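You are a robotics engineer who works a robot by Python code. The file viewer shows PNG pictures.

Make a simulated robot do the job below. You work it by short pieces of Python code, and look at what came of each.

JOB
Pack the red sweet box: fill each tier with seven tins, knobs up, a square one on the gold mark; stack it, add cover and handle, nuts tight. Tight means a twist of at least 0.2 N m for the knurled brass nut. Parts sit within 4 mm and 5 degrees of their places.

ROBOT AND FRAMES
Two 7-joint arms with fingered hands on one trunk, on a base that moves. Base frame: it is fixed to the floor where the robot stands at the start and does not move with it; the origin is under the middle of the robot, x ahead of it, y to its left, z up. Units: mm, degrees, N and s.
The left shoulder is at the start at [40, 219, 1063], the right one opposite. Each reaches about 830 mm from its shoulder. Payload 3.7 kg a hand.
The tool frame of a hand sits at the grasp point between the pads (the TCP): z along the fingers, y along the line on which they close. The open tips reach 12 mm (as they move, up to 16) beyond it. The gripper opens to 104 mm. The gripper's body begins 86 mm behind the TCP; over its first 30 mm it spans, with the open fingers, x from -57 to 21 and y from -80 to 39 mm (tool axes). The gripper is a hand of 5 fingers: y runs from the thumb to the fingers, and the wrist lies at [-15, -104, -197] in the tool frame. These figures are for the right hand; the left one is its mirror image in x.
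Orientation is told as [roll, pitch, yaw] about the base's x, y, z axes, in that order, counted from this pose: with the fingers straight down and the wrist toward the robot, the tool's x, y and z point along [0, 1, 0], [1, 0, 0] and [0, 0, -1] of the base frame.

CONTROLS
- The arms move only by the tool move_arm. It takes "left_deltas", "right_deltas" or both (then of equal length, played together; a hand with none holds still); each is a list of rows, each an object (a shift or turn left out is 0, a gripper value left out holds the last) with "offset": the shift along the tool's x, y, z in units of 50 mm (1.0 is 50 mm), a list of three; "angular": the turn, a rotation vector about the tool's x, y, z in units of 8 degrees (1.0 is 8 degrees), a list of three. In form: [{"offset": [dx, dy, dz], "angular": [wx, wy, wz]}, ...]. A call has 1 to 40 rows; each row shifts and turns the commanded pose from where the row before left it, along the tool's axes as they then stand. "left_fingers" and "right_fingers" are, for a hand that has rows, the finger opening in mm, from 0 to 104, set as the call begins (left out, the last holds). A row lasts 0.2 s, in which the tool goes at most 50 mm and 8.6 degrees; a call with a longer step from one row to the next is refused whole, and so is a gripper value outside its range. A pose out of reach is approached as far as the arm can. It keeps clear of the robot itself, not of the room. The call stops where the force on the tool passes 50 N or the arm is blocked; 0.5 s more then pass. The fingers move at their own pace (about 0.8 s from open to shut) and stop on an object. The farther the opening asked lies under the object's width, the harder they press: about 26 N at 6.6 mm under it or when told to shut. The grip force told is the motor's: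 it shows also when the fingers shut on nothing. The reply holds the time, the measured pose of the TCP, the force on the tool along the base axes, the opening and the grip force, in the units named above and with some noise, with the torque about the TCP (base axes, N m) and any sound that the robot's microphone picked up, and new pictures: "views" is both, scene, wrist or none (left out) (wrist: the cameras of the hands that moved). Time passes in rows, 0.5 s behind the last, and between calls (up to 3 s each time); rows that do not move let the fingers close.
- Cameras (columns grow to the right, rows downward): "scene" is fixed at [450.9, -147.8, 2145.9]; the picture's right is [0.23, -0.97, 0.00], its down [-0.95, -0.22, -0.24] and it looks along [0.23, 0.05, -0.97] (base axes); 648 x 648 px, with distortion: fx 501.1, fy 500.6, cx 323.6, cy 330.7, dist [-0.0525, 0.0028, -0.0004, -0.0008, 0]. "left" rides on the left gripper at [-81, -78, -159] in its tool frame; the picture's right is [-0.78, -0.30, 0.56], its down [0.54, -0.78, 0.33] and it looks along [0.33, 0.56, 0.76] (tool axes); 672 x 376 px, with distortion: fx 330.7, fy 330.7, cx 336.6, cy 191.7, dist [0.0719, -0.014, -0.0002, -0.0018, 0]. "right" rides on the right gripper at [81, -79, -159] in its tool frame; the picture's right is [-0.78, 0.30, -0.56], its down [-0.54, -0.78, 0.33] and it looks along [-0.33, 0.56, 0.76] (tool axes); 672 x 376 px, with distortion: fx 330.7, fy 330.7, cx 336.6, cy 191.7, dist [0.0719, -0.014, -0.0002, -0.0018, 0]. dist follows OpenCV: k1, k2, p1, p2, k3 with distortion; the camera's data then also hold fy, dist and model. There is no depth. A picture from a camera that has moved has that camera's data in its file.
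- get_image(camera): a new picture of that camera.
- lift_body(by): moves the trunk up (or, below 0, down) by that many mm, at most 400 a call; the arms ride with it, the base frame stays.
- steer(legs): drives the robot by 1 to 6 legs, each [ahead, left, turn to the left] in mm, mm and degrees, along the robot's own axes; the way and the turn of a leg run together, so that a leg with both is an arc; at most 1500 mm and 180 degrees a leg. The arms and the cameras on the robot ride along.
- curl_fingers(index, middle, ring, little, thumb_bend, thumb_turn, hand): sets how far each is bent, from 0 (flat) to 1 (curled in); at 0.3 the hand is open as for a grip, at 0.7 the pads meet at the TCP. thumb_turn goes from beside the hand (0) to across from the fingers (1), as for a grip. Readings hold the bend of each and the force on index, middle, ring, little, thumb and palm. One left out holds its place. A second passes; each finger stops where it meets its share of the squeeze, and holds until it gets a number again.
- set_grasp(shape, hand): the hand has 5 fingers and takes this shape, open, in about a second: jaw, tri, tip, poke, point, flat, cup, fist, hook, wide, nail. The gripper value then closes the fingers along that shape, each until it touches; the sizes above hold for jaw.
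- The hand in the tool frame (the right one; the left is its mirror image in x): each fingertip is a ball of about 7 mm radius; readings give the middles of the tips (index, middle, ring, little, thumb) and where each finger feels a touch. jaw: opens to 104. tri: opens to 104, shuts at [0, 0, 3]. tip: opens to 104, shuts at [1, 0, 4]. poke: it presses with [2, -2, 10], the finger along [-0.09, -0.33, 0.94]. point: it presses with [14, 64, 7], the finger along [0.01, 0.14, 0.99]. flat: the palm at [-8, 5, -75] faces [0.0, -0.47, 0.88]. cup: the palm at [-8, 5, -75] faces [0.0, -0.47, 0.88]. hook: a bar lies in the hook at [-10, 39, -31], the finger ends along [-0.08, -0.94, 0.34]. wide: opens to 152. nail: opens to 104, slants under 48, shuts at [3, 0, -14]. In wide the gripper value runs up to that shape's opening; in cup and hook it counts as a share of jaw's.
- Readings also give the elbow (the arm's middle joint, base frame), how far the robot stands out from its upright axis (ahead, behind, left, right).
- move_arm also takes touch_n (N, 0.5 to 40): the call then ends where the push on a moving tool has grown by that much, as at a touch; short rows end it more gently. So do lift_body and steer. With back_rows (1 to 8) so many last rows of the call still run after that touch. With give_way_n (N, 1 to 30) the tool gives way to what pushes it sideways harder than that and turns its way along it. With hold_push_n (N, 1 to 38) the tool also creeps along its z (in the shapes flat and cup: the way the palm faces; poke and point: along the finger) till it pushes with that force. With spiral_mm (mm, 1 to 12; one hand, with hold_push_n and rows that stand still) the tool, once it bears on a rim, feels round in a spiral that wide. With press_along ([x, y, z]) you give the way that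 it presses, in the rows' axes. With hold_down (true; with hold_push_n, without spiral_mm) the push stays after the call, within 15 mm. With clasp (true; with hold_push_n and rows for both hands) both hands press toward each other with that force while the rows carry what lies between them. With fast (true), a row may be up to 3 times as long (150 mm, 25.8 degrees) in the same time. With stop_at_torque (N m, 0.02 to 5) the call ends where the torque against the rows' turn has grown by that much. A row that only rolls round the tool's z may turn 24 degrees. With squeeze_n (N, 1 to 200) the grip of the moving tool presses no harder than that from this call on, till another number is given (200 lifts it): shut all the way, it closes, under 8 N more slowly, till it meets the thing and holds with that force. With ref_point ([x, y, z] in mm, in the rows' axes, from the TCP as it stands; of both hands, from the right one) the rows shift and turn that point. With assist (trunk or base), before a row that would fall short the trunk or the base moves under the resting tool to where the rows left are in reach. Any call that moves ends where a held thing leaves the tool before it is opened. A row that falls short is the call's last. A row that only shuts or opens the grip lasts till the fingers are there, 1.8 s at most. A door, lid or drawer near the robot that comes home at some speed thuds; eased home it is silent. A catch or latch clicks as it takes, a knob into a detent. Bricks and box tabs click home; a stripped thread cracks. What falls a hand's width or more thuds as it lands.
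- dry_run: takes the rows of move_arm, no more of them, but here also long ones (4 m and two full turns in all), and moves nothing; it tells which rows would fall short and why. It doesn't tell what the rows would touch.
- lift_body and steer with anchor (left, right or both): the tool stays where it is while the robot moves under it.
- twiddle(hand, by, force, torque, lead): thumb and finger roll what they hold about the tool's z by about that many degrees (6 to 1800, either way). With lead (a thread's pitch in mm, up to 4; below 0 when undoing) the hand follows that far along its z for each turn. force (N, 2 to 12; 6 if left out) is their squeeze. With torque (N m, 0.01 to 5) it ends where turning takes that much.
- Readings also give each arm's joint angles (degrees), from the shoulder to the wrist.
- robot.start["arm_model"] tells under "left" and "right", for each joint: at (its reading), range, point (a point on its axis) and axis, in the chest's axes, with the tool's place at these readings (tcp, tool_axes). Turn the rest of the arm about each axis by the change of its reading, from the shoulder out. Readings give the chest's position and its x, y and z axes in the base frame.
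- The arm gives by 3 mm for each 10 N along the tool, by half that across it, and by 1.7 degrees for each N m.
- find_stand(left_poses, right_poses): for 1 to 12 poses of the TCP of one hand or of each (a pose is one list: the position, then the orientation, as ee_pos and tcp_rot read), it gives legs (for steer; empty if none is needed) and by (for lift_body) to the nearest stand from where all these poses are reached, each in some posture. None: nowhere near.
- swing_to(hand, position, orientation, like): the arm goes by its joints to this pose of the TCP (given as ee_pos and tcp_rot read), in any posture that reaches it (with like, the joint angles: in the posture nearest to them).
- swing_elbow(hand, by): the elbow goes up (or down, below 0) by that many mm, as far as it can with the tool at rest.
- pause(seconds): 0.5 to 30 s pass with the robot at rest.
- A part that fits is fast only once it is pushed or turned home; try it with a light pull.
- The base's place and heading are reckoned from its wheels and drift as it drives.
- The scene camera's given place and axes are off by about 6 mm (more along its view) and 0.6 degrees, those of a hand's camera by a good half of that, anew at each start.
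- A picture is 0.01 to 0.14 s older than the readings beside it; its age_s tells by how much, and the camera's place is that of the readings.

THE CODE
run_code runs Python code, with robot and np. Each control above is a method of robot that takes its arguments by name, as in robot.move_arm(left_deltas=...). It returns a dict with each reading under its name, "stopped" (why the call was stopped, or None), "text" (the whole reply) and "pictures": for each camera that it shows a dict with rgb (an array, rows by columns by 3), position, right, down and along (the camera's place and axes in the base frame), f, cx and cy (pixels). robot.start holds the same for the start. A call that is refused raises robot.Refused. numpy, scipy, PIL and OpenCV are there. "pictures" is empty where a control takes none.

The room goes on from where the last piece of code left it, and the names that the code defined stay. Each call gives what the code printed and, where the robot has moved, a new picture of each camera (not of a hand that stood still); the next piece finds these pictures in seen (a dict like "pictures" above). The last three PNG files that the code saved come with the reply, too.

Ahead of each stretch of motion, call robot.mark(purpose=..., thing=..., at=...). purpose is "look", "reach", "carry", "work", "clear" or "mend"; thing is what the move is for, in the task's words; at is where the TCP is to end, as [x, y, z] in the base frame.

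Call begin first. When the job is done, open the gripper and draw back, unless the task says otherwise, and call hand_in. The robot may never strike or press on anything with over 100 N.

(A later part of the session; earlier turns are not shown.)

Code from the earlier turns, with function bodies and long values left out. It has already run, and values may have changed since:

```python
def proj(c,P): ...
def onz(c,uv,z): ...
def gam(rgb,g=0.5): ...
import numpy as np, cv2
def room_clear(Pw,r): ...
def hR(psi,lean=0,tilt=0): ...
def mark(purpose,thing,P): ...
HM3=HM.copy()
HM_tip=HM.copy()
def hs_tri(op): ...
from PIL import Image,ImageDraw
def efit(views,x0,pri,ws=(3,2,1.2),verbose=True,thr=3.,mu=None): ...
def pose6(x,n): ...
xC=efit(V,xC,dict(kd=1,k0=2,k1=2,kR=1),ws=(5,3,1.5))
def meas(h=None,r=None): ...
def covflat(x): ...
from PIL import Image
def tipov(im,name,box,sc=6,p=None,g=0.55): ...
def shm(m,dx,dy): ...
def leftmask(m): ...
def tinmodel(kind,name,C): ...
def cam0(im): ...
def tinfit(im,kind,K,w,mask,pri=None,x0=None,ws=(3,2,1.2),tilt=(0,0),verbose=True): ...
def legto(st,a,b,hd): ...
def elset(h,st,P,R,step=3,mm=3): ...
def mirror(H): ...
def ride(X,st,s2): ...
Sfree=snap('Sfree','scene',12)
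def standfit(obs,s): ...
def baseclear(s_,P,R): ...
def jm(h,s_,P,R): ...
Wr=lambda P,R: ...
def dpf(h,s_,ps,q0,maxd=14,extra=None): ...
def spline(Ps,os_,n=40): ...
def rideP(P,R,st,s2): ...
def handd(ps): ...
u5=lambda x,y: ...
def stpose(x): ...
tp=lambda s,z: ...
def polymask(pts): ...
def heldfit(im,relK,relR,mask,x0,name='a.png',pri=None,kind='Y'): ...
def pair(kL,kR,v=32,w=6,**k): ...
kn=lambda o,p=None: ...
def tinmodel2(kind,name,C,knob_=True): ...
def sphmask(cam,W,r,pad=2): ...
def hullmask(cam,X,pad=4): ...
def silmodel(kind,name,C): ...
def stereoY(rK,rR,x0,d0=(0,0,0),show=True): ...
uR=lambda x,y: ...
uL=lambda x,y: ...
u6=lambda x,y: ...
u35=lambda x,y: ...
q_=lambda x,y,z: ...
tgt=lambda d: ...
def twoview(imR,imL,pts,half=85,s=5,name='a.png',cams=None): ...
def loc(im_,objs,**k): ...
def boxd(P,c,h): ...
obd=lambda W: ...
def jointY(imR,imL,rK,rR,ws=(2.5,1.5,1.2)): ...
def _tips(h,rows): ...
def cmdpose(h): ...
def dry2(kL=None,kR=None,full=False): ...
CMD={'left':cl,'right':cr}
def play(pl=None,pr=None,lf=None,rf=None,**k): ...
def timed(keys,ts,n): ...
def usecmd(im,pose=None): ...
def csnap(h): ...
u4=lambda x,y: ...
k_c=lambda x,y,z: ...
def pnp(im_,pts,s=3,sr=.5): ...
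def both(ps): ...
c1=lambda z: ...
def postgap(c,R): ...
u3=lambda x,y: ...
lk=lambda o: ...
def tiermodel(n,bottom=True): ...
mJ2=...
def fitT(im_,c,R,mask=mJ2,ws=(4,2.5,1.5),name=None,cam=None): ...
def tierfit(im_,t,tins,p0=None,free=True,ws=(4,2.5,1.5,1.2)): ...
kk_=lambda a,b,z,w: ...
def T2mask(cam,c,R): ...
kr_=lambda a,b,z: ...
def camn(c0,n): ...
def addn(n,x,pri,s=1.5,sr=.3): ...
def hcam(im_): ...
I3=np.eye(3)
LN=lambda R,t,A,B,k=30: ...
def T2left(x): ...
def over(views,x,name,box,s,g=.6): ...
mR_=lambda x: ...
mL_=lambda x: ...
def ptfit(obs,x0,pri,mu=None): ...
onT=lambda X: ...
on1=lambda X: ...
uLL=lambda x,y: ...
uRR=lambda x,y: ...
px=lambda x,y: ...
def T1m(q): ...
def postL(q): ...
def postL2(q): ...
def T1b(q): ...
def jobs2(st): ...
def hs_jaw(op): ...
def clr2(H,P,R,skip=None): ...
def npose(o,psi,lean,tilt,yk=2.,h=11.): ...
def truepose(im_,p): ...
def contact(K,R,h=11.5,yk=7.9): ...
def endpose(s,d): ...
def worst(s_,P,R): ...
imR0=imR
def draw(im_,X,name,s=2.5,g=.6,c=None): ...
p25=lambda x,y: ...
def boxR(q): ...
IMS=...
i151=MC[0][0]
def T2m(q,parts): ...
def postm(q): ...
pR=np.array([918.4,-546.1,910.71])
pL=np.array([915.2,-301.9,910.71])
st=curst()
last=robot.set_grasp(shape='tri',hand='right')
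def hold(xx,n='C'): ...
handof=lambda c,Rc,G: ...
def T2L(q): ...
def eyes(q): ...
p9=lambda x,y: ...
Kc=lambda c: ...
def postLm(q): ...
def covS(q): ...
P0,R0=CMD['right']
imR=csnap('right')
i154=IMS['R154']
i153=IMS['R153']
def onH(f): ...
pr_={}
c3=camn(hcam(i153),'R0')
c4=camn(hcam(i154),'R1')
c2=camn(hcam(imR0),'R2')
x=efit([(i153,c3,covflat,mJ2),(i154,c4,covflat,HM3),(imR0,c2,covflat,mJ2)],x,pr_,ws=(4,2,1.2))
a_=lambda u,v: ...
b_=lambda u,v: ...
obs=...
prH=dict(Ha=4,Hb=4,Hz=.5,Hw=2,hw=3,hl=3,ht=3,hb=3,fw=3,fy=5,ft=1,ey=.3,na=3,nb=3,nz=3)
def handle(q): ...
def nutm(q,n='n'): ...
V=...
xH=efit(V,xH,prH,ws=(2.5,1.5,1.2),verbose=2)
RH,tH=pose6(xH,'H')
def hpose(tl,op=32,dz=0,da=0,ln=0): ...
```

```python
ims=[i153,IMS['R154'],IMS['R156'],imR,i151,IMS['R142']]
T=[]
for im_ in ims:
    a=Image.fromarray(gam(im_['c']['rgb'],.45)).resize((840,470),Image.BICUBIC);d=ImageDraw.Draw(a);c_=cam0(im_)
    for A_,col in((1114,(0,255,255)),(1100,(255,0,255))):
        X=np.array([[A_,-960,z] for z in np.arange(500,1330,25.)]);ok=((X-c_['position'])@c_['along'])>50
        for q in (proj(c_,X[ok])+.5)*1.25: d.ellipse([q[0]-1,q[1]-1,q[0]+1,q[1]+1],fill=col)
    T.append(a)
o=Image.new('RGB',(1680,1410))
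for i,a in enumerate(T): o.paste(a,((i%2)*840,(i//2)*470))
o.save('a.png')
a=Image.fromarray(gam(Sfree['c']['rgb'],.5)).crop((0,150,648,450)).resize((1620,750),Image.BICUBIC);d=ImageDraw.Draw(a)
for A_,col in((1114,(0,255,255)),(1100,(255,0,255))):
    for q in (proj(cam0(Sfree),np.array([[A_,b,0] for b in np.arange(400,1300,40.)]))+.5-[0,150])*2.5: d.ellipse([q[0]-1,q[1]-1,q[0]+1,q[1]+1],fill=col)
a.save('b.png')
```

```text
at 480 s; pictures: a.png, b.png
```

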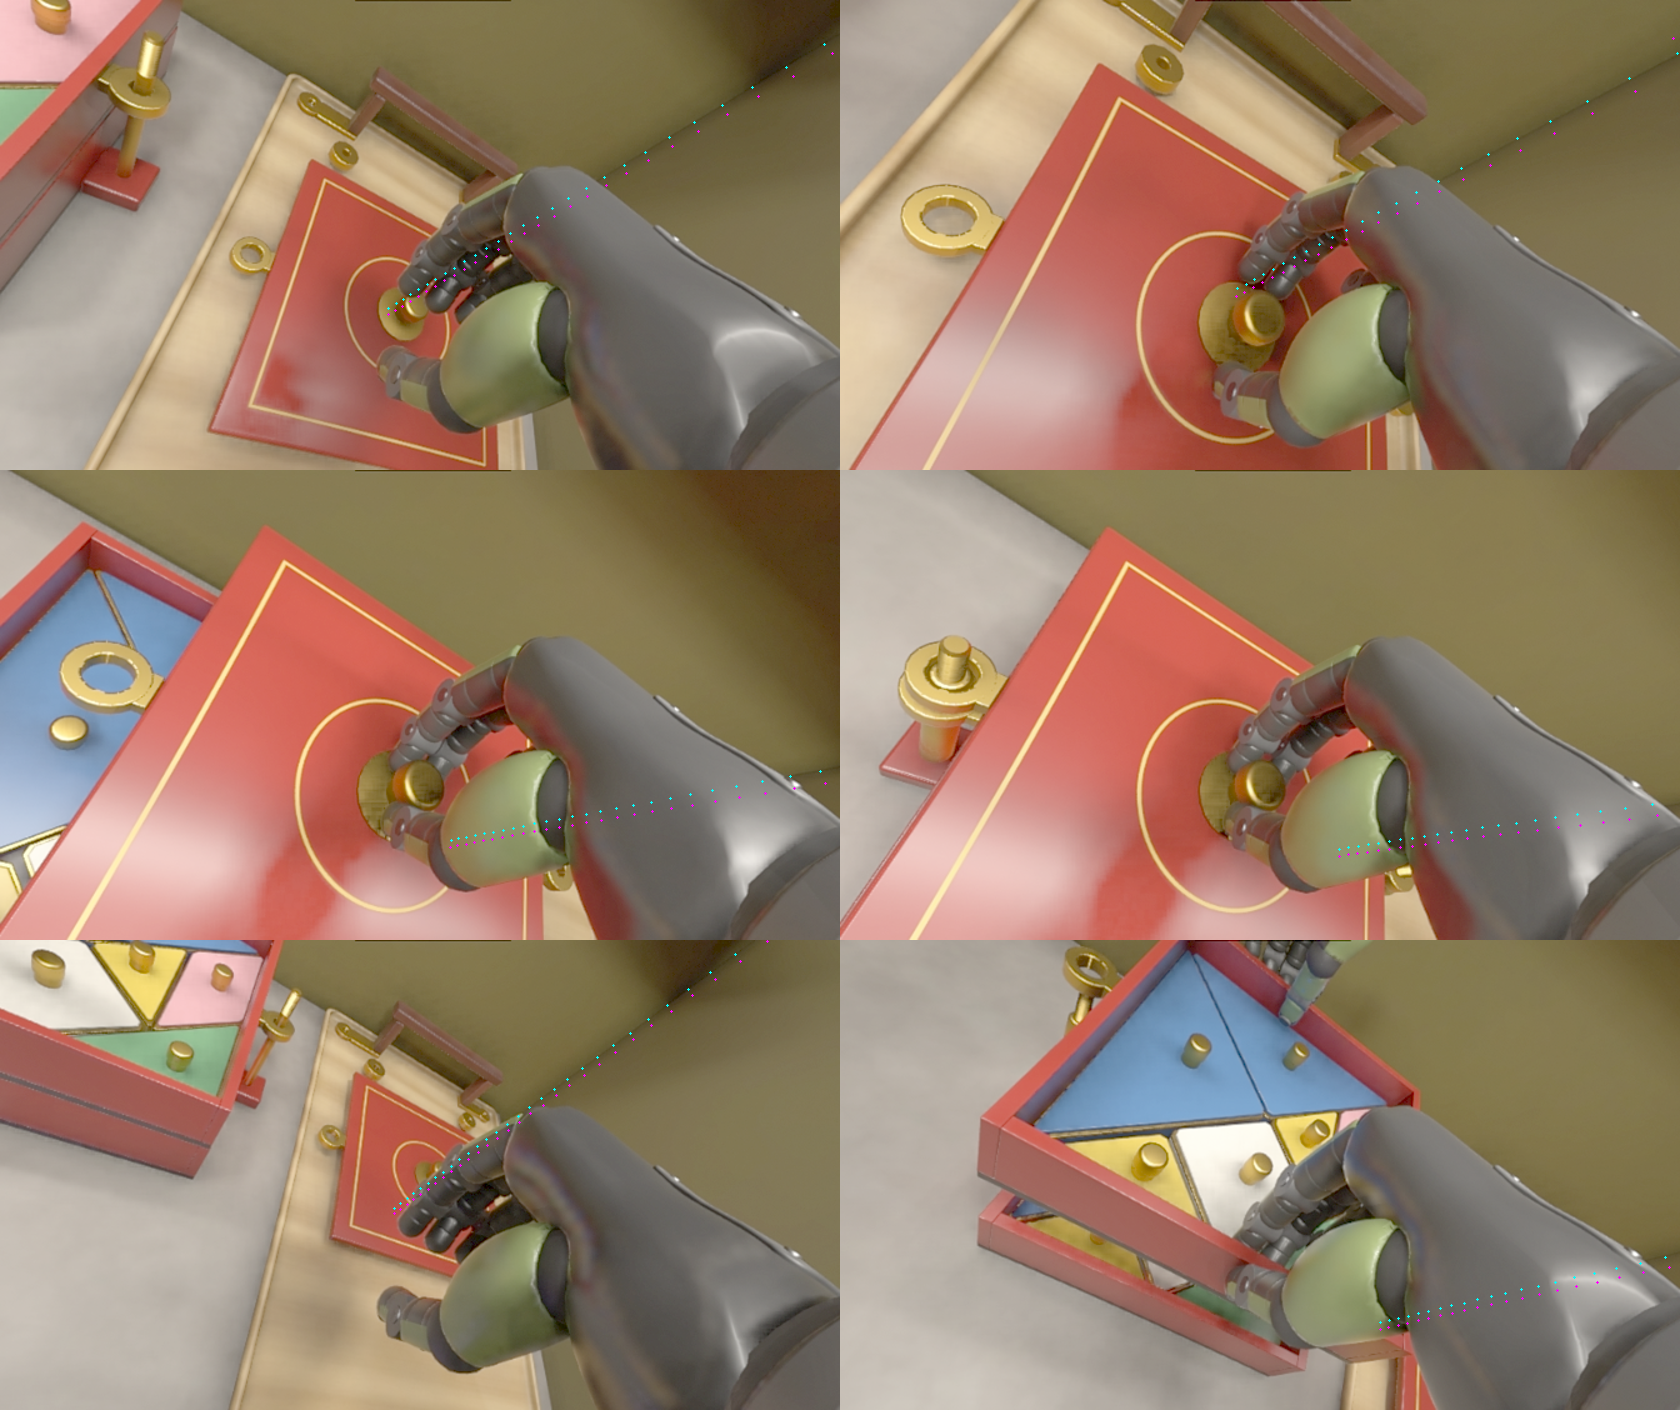

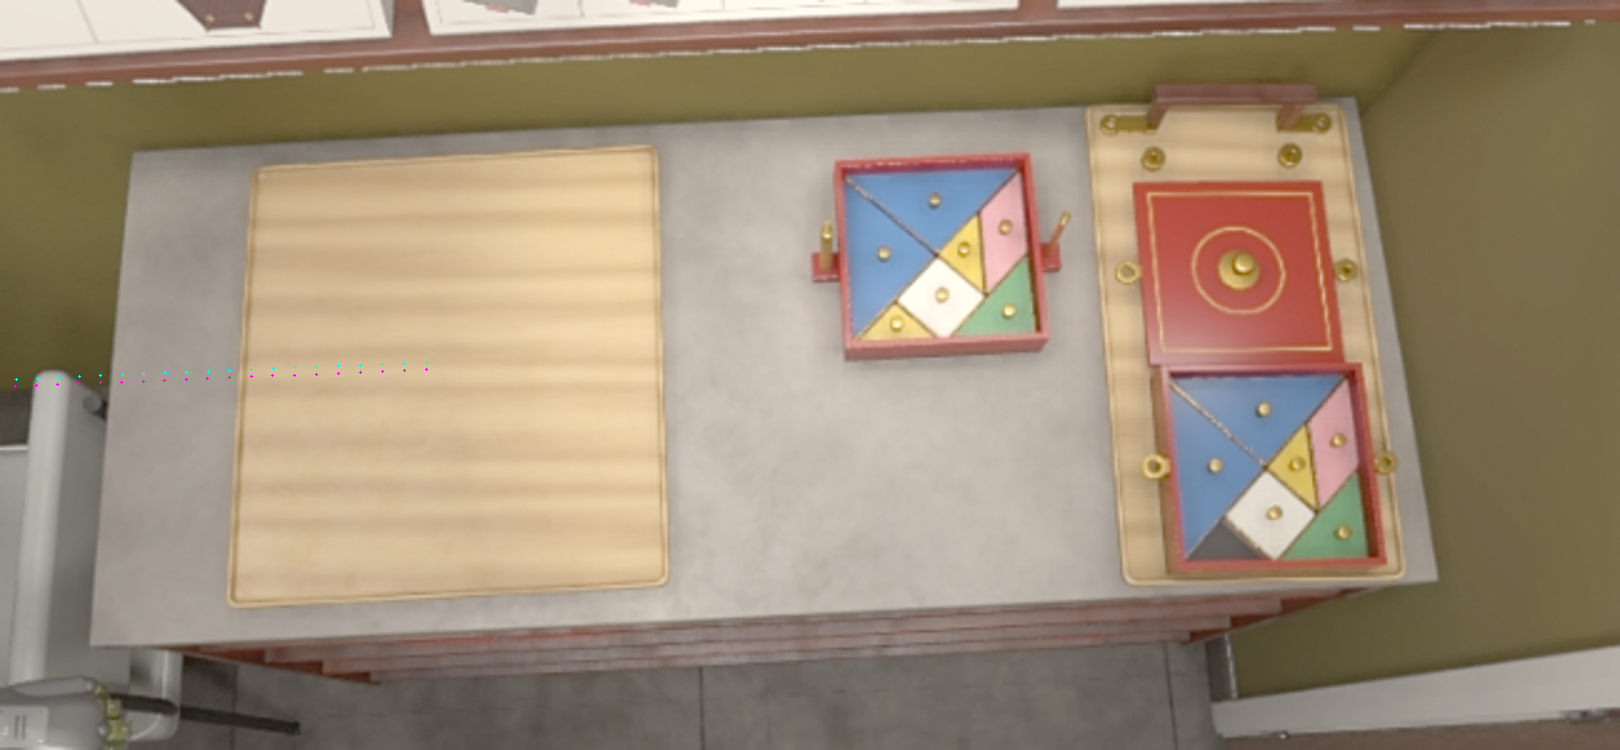

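```python
Ph,Rh=hpose(-17,30,dz=-1.3)
P0,R0=CMD['right']
keys=[(P0,R0),(P0,R0),(P0+[0,0,14],R0),(P0+[3,-8,38],R0),(np.array([965,-560,1030.]),hR(-4,-.5,-9)),(np.array([1045,-722,1000.]),hR(-1.5,0,-16)),(Ph+[-1.5,0,26],Rh)]
pr=timed(keys,[0,2,4,6,10,15,20],20)
H30=hs_tri(30)
def clr3(H,P,R,hand=None):
    W=H[:,:3]@R.T+P;r_=H[:,3];o={'post':min((np.hypot(np.linalg.norm(W[:,:2]-p[:2],axis=1),np.maximum(W[:,2]-989,0))-4-r_).min() for p in(pL,pR)),'room':room_clear(W,r_)+2,'box':(boxd(W-[916.7,-424,0],(0,0,915),np.array((108,108,51.4)))-r_).min(),'knob':(np.hypot(np.linalg.norm(W[:,:2]-[916.7,-424],axis=1),np.maximum(W[:,2]-989.6,0))-11.8-r_).min()}
    if hand is not None:
        Rr,tr=hand;L_=(W-tr)@Rr;o['handle']=min((boxd(L_,c_,np.array(h_))-r_).min() for c_,h_ in(((0,0,68.3),(10.5,89,7)),((0,76,33),(9.7,6.3,30)),((0,-76,33),(9.7,6.3,30)),((0,102,2.4),(11,32,2.4)),((0,-102,2.4),(11,32,2.4))))
    return {k:round(float(v),1) for k,v in o.items()}
print([min(clr3(H30,*p,(RH,tH)).values()) for p in pr]);v,Q=dpf('right',st,pr,np.array(last['right_joint angles']));print(round(v),[round(worst(st,*p)[1]) for p in pr[::3]],max(np.linalg.norm(a[0]-b[0]) for a,b in zip(pr[:-1],pr[1:])))
t_=dry2(None,pr);print(t_);assert t_.startswith('every row')
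mark('reach','handle',Ph)
r=play(None,pr,rf=30)
imR=csnap('right');x=dict(xH);pr_={};addn('R0',x,pr_,2,.3)
V=[(imR,camn(hcam(imR),'R0'),lambda q:handle(q)+nutm(q),HM3)]
over(V,x,'a.png',[np.array((0,0,520,376))],3.)
```

```text
[1.4, 1.4, 1.4, 2.9, 2.9, 5.4, 12.2, 21.4, 47.8, 32.3, 33.7, 59.2, 77.7, 60.6, 45.4, 34.4, 26.3, 18.7, 12.5, 8.2, 6.6]
18 [-697, -697, -702, -764, -806, -810, -798] 43.38472216541227
every row is in reach
R t=485.3 P [1071.2  -757.13  964.3 ] ylt [ -1.14   0.1  -17.7 ] F [-8.7, -0.1, 2.3] M [0.03, -0.54, -0.01] open 30.6 grip 0.1 [0.0, 8.8, 0.1, 0.0, 0.0, 0.0] q [66, 86, -73, 60, 76, -29, 21] elb [ 621. -794. 1159.]
    right meas-cmd [-2.46 -0.07  3.34] cmd-goal [0. 0. 0.]
at 485 s; pictures: scene, right, a.png
```

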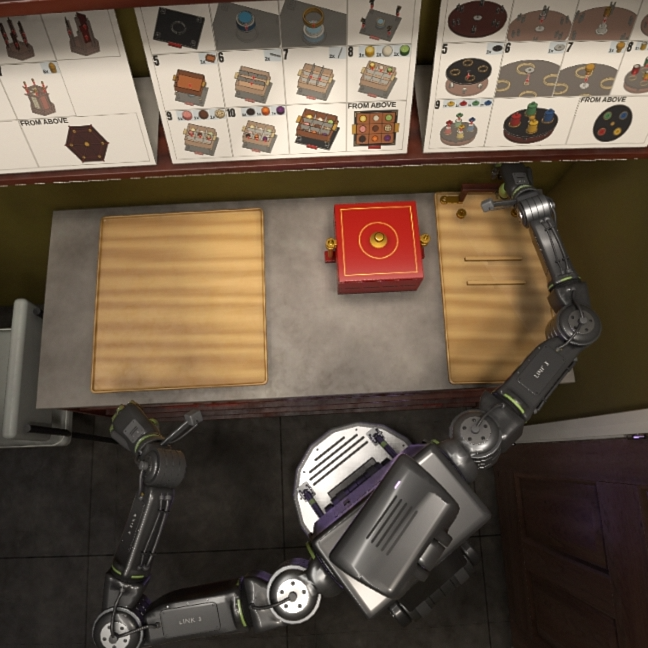

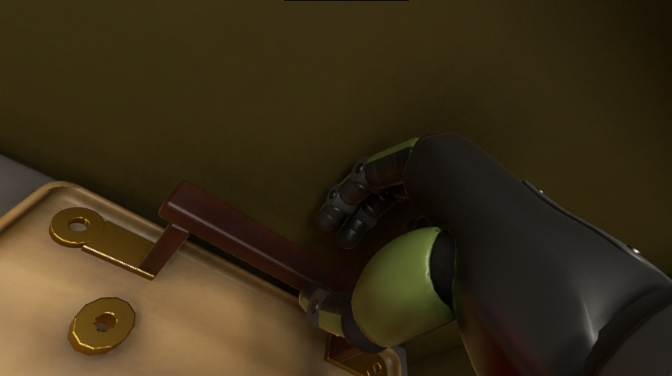

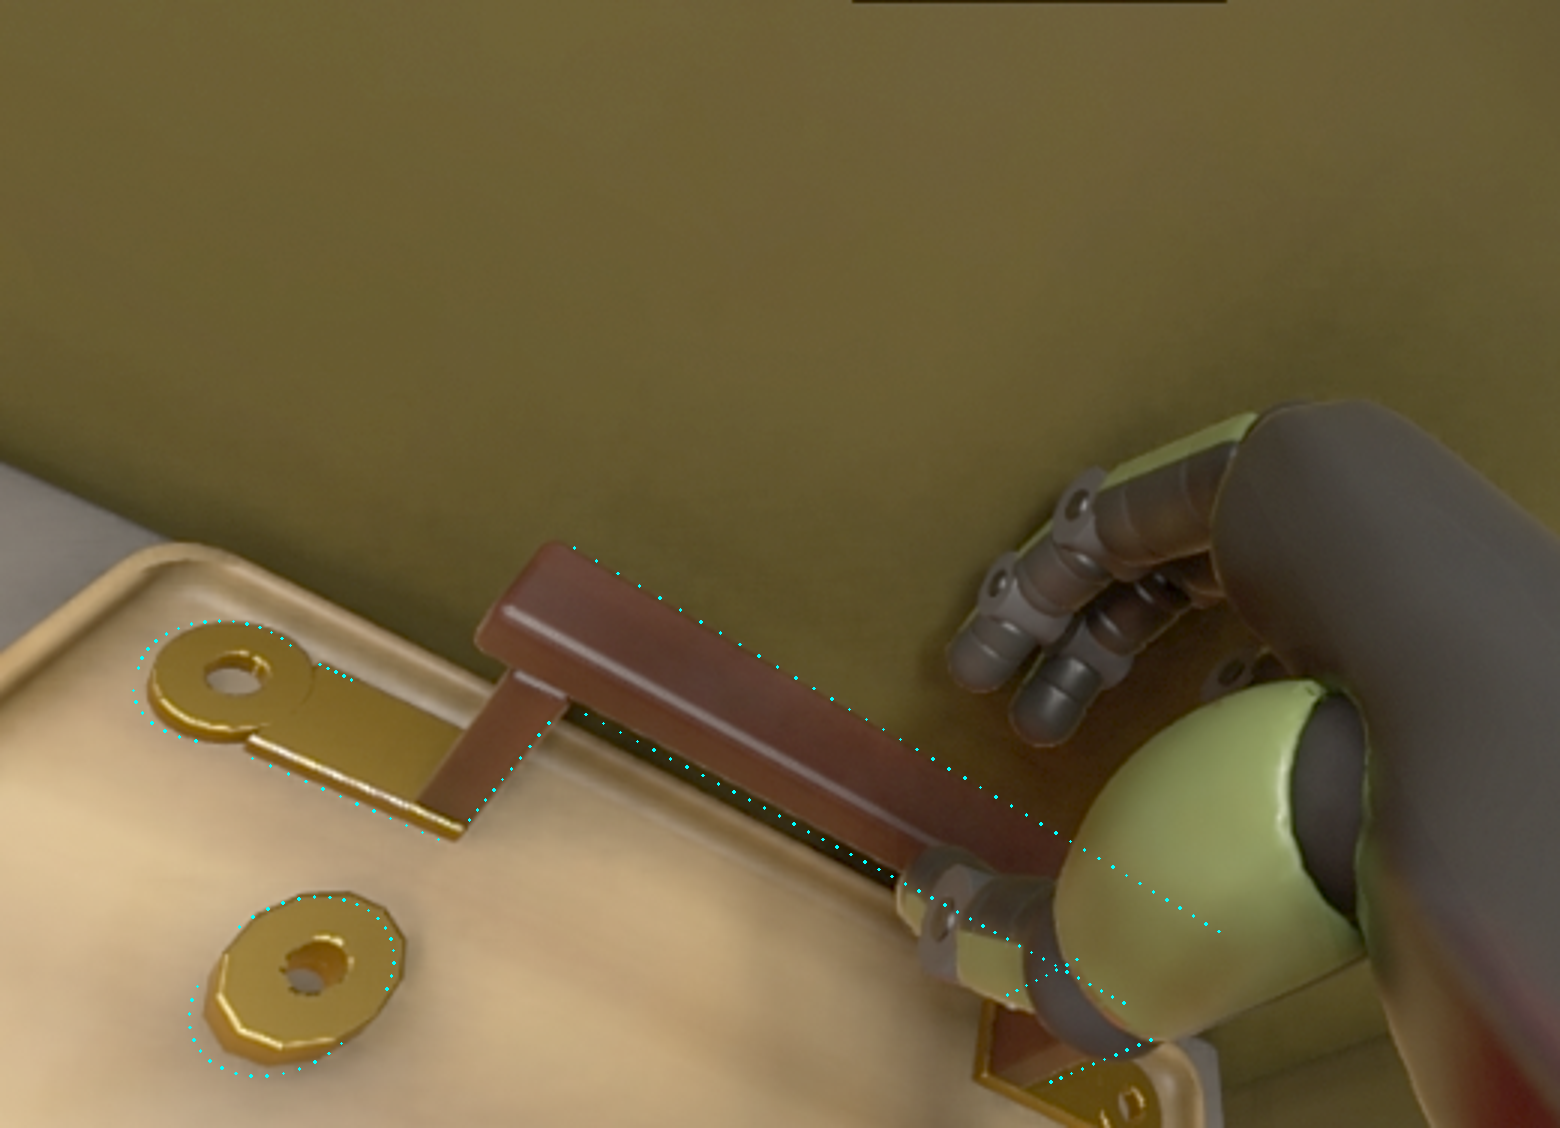

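```python
print(last['right_touch'],last['right_fingertips'],last['right_bend'])
Pm,Rm=meas('right');tch=np.array(last['right_touch'][1]);print('touch world',Pm+Rm@tch)
x=dict(xH);pr_={};addn('R0',x,pr_,3,.8);x['R0x']=-2;x['R0z']=2
V=[(imR,camn(hcam(imR),'R0'),lambda q:handle(q)+nutm(q),HM3)]
mu=dict(x)
xq=efit(V,x,pr_,ws=(5,3,2,1.2),verbose=2,mu=mu)
over(V,xq,'a.png',[np.array((0,120,420,376))],3.8)
print(CMD['right'][0],Pm)
```

```text
[None, [-8.0, 55.0, -29.5], None, None, None] [[9.2, 22.5, 4.0], [-9.2, 18.4, 4.3], [-24.6, -7.0, -54.7], [-37.1, -8.2, -62.2], [-0.4, -22.9, 3.1]] [0.58, 0.61, 0.95, 0.96, 0.57, 1.0]
touch world [1114.46 -766.07 1009.11]
n [124] res 0.44 R0x=-3.49(0.30) R0rx=0.21(0.15) R0y=0.61(0.23) R0ry=-0.74(0.17) R0z=2.62(0.35) R0rz=0.14(0.07)
[1073.67 -757.06  960.96] [1071.2  -757.13  964.3 ]
at 485 s; pictures: a.png
```

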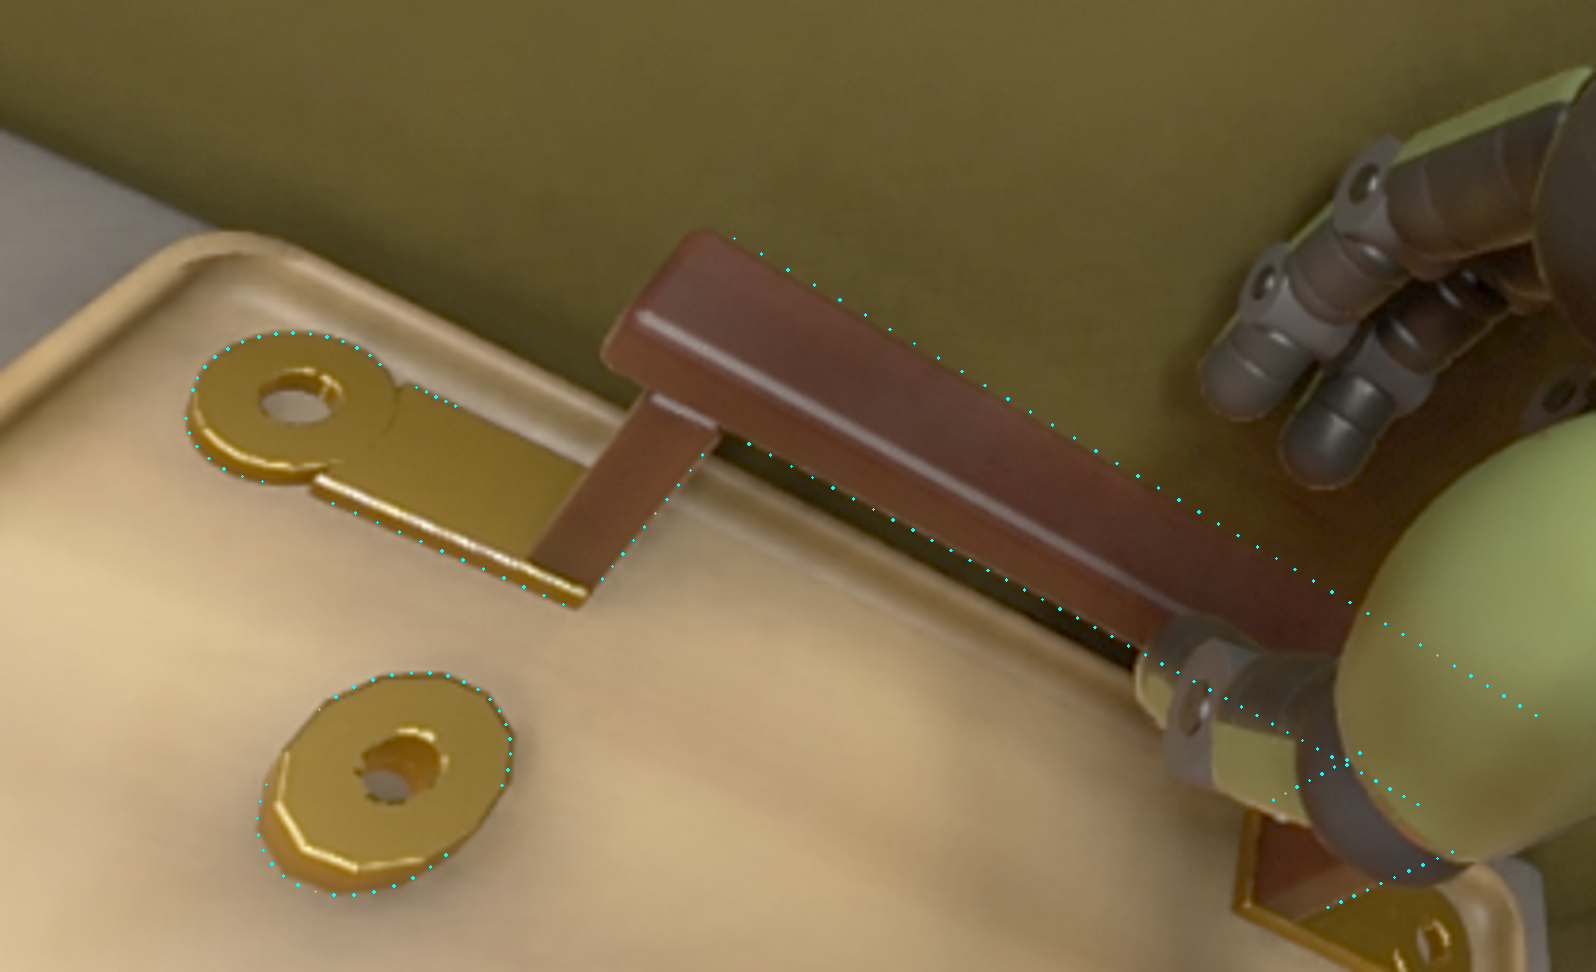

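```python
P0,R0=CMD['right'];Rh=hR(xH['Hw'],0,-16.5)
mark('mend','handle',P0+[-38,0,4])
r=play(None,timed([(P0,R0),(P0+[-38,0,4],Rh)],[0,4],4))
last=robot.set_grasp(shape='tip',hand='right')
P0,R0=CMD['right'];Ph=np.array([1073.6,-757.1,934.6])
mark('reach','handle',Ph)
pr=timed([(P0,R0),(P0+[5,0,0],R0),(Ph+[-9,0,27],Rh),(Ph+[-1,0,22],Rh)],[0,2,5,8],8)
r=play(None,pr,rf=29,touch_n=3)
print(last['right_fingertips'],last.get('right_touch'))
imR=csnap('right');x=dict(xH);pr_={};addn('R0',x,pr_,3,.3)
V=[(imR,camn(hcam(imR),'R0'),lambda q:handle(q)+nutm(q),HM_tip)]
xq=efit(V,x,pr_,ws=(5,3,2,1.2),verbose=2)
over(V,xq,'a.png',[np.array((0,100,460,376))],3.6)
```

```text
R t=486.7 P [1035.91 -756.62  963.9 ] ylt [ -1.12   0.19 -16.2 ] F [0.0, -0.1, 0.6] M [-0.03, 0.0, 0.04] open 32.0 grip 0.1 [0.0, 0.0, 0.0, 0.1, 0.1, 0.1] q [63, 94, -74, 72, 70, -30, 31] elb [ 590. -817. 1173.]
    right meas-cmd [ 0.25  0.44 -1.06] cmd-goal [0. 0. 0.]
R t=490.1 P [1072.32 -757.96  956.3 ] ylt [ -1.14   0.1  -16.2 ] F [-0.3, 0.1, -0.2] M [-0.02, 0.01, 0.04] open 31.7 grip 0.1 [0.1, 0.0, 0.0, 0.1, 0.1, 0.0] q [64, 85, -72, 58, 77, -30, 19] elb [ 625. -790. 1156.]
    right meas-cmd [-0.28 -0.86 -0.3 ] cmd-goal [0. 0. 0.]
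[[1.1, 21.0, 3.5], [-8.7, -3.5, -46.4], [-24.6, -7.0, -54.7], [-37.1, -8.2, -62.2], [-0.3, -21.8, 3.2]] None
n [123] res 0.42 R0x=-1.22(0.26) R0rx=-0.27(0.14) R0y=0.78(0.20) R0ry=-0.13(0.15) R0z=0.70(0.31) R0rz=-0.13(0.07)
at 490 s; pictures: scene, right, a.png
```

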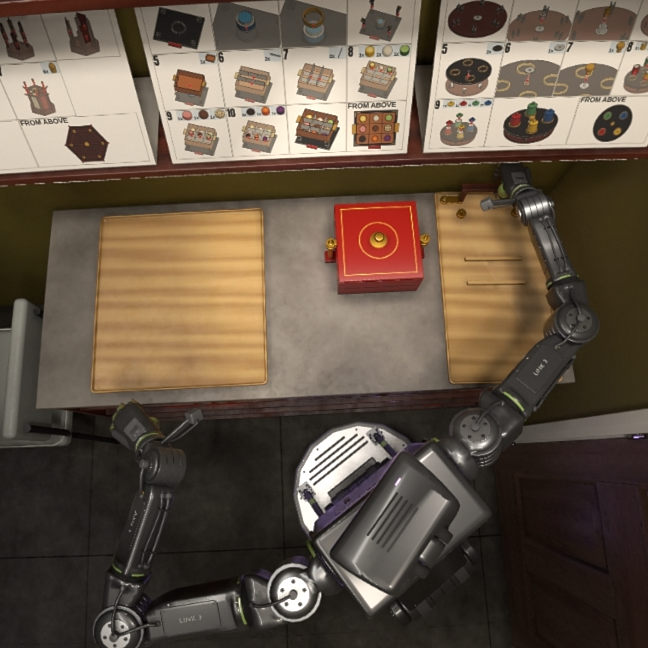

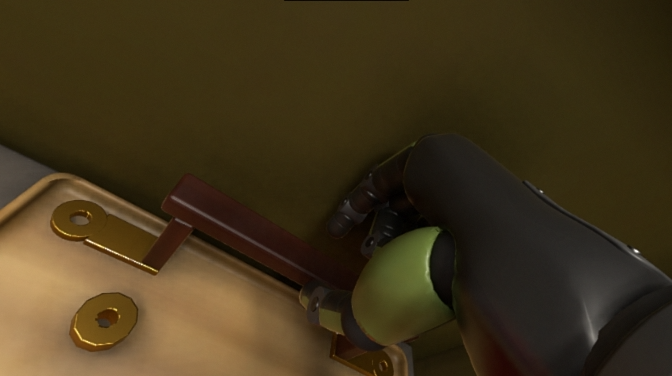

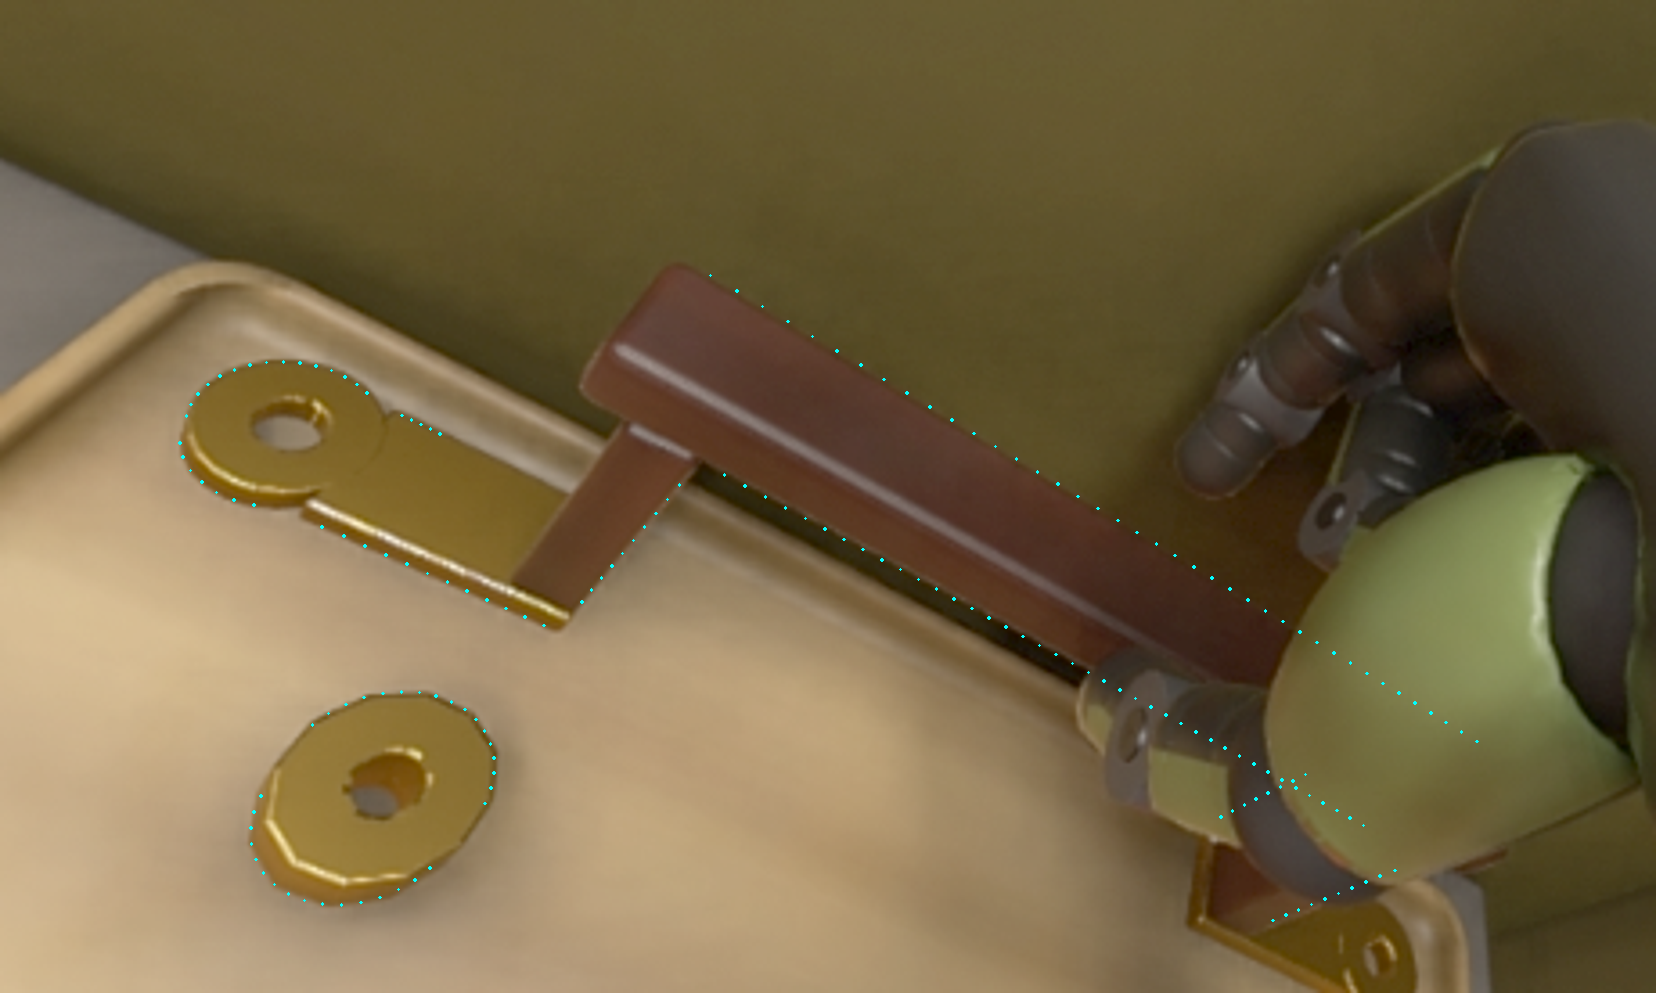

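```python
iH=imR
def handle(q):
    R,t=pose6(q,'H');L=lambda A,B,k=30:('l',R,t,A,B,k);hw,hl,ht,hb,fw,fy,ft,ey,lw,l0,l1=[q[k] for k in 'hw hl ht hb fw fy ft ey lw l0 l1'.split()];e=.7
    o=[L((hw-e,hl-5,ht-e),(hw-e,-hl+5,ht-e),40),L((-hw+e,l0-4,hb+e),(-hw+e,-l0+4,hb+e),40),L((-fw,fy+2,0),(-fw,ey-13,0),12),L((fw,l1+22,ft),(fw,ey-11,ft),5),('c',R,t+R@[0,ey,0],ft,q['er'],130,290),('c',R,t+R@[0,ey,0],0,q['er'],-60,0)]
    o+=[L((-lw,l0,ft+6),(-lw,l0,hb-8),10),L((-lw,-l1,ft+12),(-lw,-l1,hb-8),10),L((lw,-l0,ft+6),(lw,-l0,hb-22),8)]
    o+=[L((-fw,-fy-2,0),(-fw,-ey+13,0),12),L((-fw+1,-fy,0),(fw-1,-fy,0),8),('c',R,t+R@[0,-ey,0],ft,q['er'],130,230)]
    return o
hend=lambda q:[('l',*pose6(q,'H'),(-q['hw']+2,q['hl']-.7,q['ht']-.7),(q['hw']-2,q['hl']-.7,q['ht']-.7),8)]
x=dict(xH);pr_=dict(Ha=3,Hb=3,Hw=1,hw=2,ht=2,hb=2,hl=2,fw=2,fy=2,ft=1,ey=.3,na=2,nb=2,nz=2,lw=2,l0=2,l1=2,er=1,nr=1);x['Hz']=866.8;addn('R3',x,pr_,1.5,.2);x.update(R3x=-1.2,R3y=.8,R3z=.7)
mu=dict(x);mu.update(R3x=0,R3y=0,R3z=0,ey=122.1)
c5=camn(hcam(iH),'R3');hn=lambda q:handle(q)+nutm(q)
V=[(iH,c5,lambda q:hn(q)+hend(q),HM_tip),(i153,c3,hn,mJ2),(i154,c4,hn,HM3),(imR0,c2,hn,mJ2)]
xH=efit(V,x,pr_,ws=(2.5,1.5,1.2),verbose=2,mu=mu)
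over(V[:1],xH,'a.png',[np.array((0,150,440,376))],3.8)
RH,tH=pose6(xH,'H');offH=np.array([xH['R3x'],xH['R3y'],xH['R3z']])
```

```text
n [154, 171, 136, 172] res 0.26 Ha=1076.14(0.18) Hb=-757.31(0.16) Hw=-1.18(0.07) hw=10.38(0.12) ht=75.53(0.15) hb=60.24(0.14) hl=88.68(0.24) fw=10.89(0.13) fy=69.74(0.19) ft=4.41(0.26) ey=121.81(0.17) na=1031.46(0.14) nb=-677.63(0.09) nz=880.29(0.22) lw=10.87(0.50) l0=70.52(0.22) l1=81.20(0.57) er=12.65(0.12) nr=12.88(0.07) R3x=0.12(0.23) R3rx=0.08(0.09) R3y=0.53(0.16) R3ry=0.31(0.11) R3z=-0.88(0.25) R3rz=0.05(0.08)
at 490 s; pictures: a.png
```

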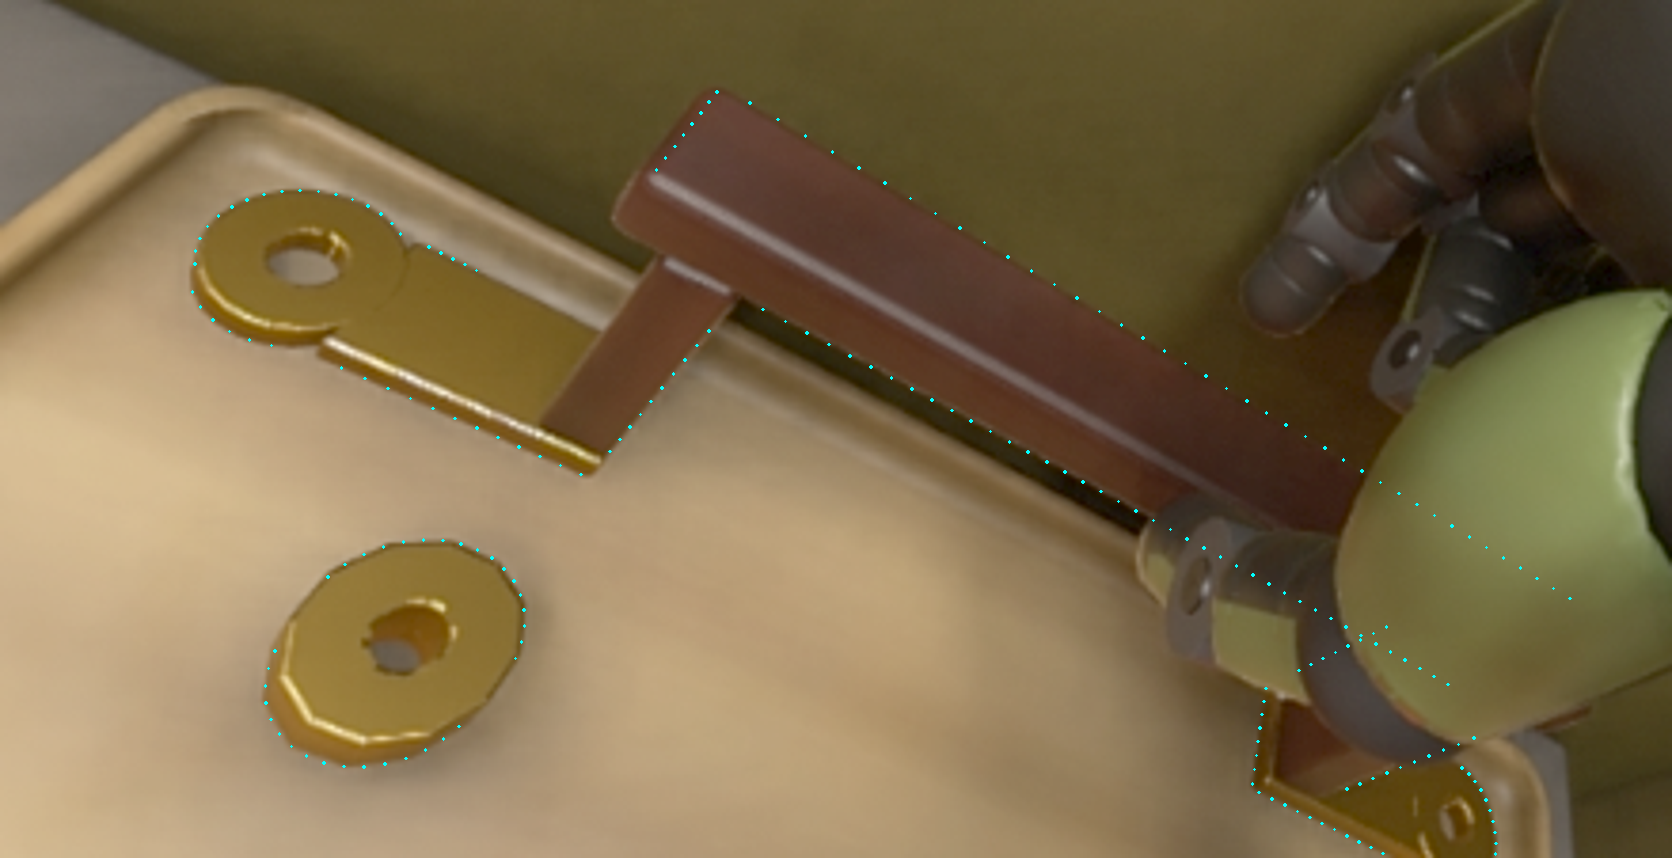

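```python
P0,R0=CMD['right'];Ph=np.array([1074.3,-758.3,934.4])
pr=timed([(P0,R0),(Ph+[0,0,15],R0),(Ph,R0)],[0,2,7],7)
r=play(None,pr,touch_n=2.5)
print(last['right_fingertips'],last.get('right_touch'))
imR=csnap('right');x=dict(xH);pr_={};addn('R0',x,pr_,2,.25)
V=[(imR,camn(hcam(imR),'R0'),lambda q:hn(q)+hend(q),HM_tip)]
xq=efit(V,x,pr_,ws=(4,2.5,1.2),verbose=2)
over(V,xq,'a.png',[np.array((0,100,460,376))],3.6)
```

```text
R t=492.3 P [1073.98 -758.33  933.7 ] ylt [ -1.14   0.1  -16.2 ] F [0.6, 0.3, 0.2] M [-0.01, 0.01, -0.01] open 31.7 grip 0.0 [0.0, 0.1, 0.0, 0.0, 0.0, 0.0] q [62, 84, -73, 56, 78, -27, 19] elb [ 627. -786. 1152.]
    right meas-cmd [-0.32 -0.03 -0.7 ] cmd-goal [0. 0. 0.]
[[1.1, 21.0, 3.5], [-8.7, -3.5, -46.4], [-24.6, -7.0, -54.7], [-37.1, -8.2, -62.2], [-0.3, -21.8, 3.2]] None
n [143] res 0.34 R0x=-0.06(0.13) R0rx=0.09(0.05) R0y=0.16(0.06) R0ry=0.27(0.08) R0z=-0.70(0.14) R0rz=0.06(0.04)
at 492 s; pictures: scene, right, a.png
```

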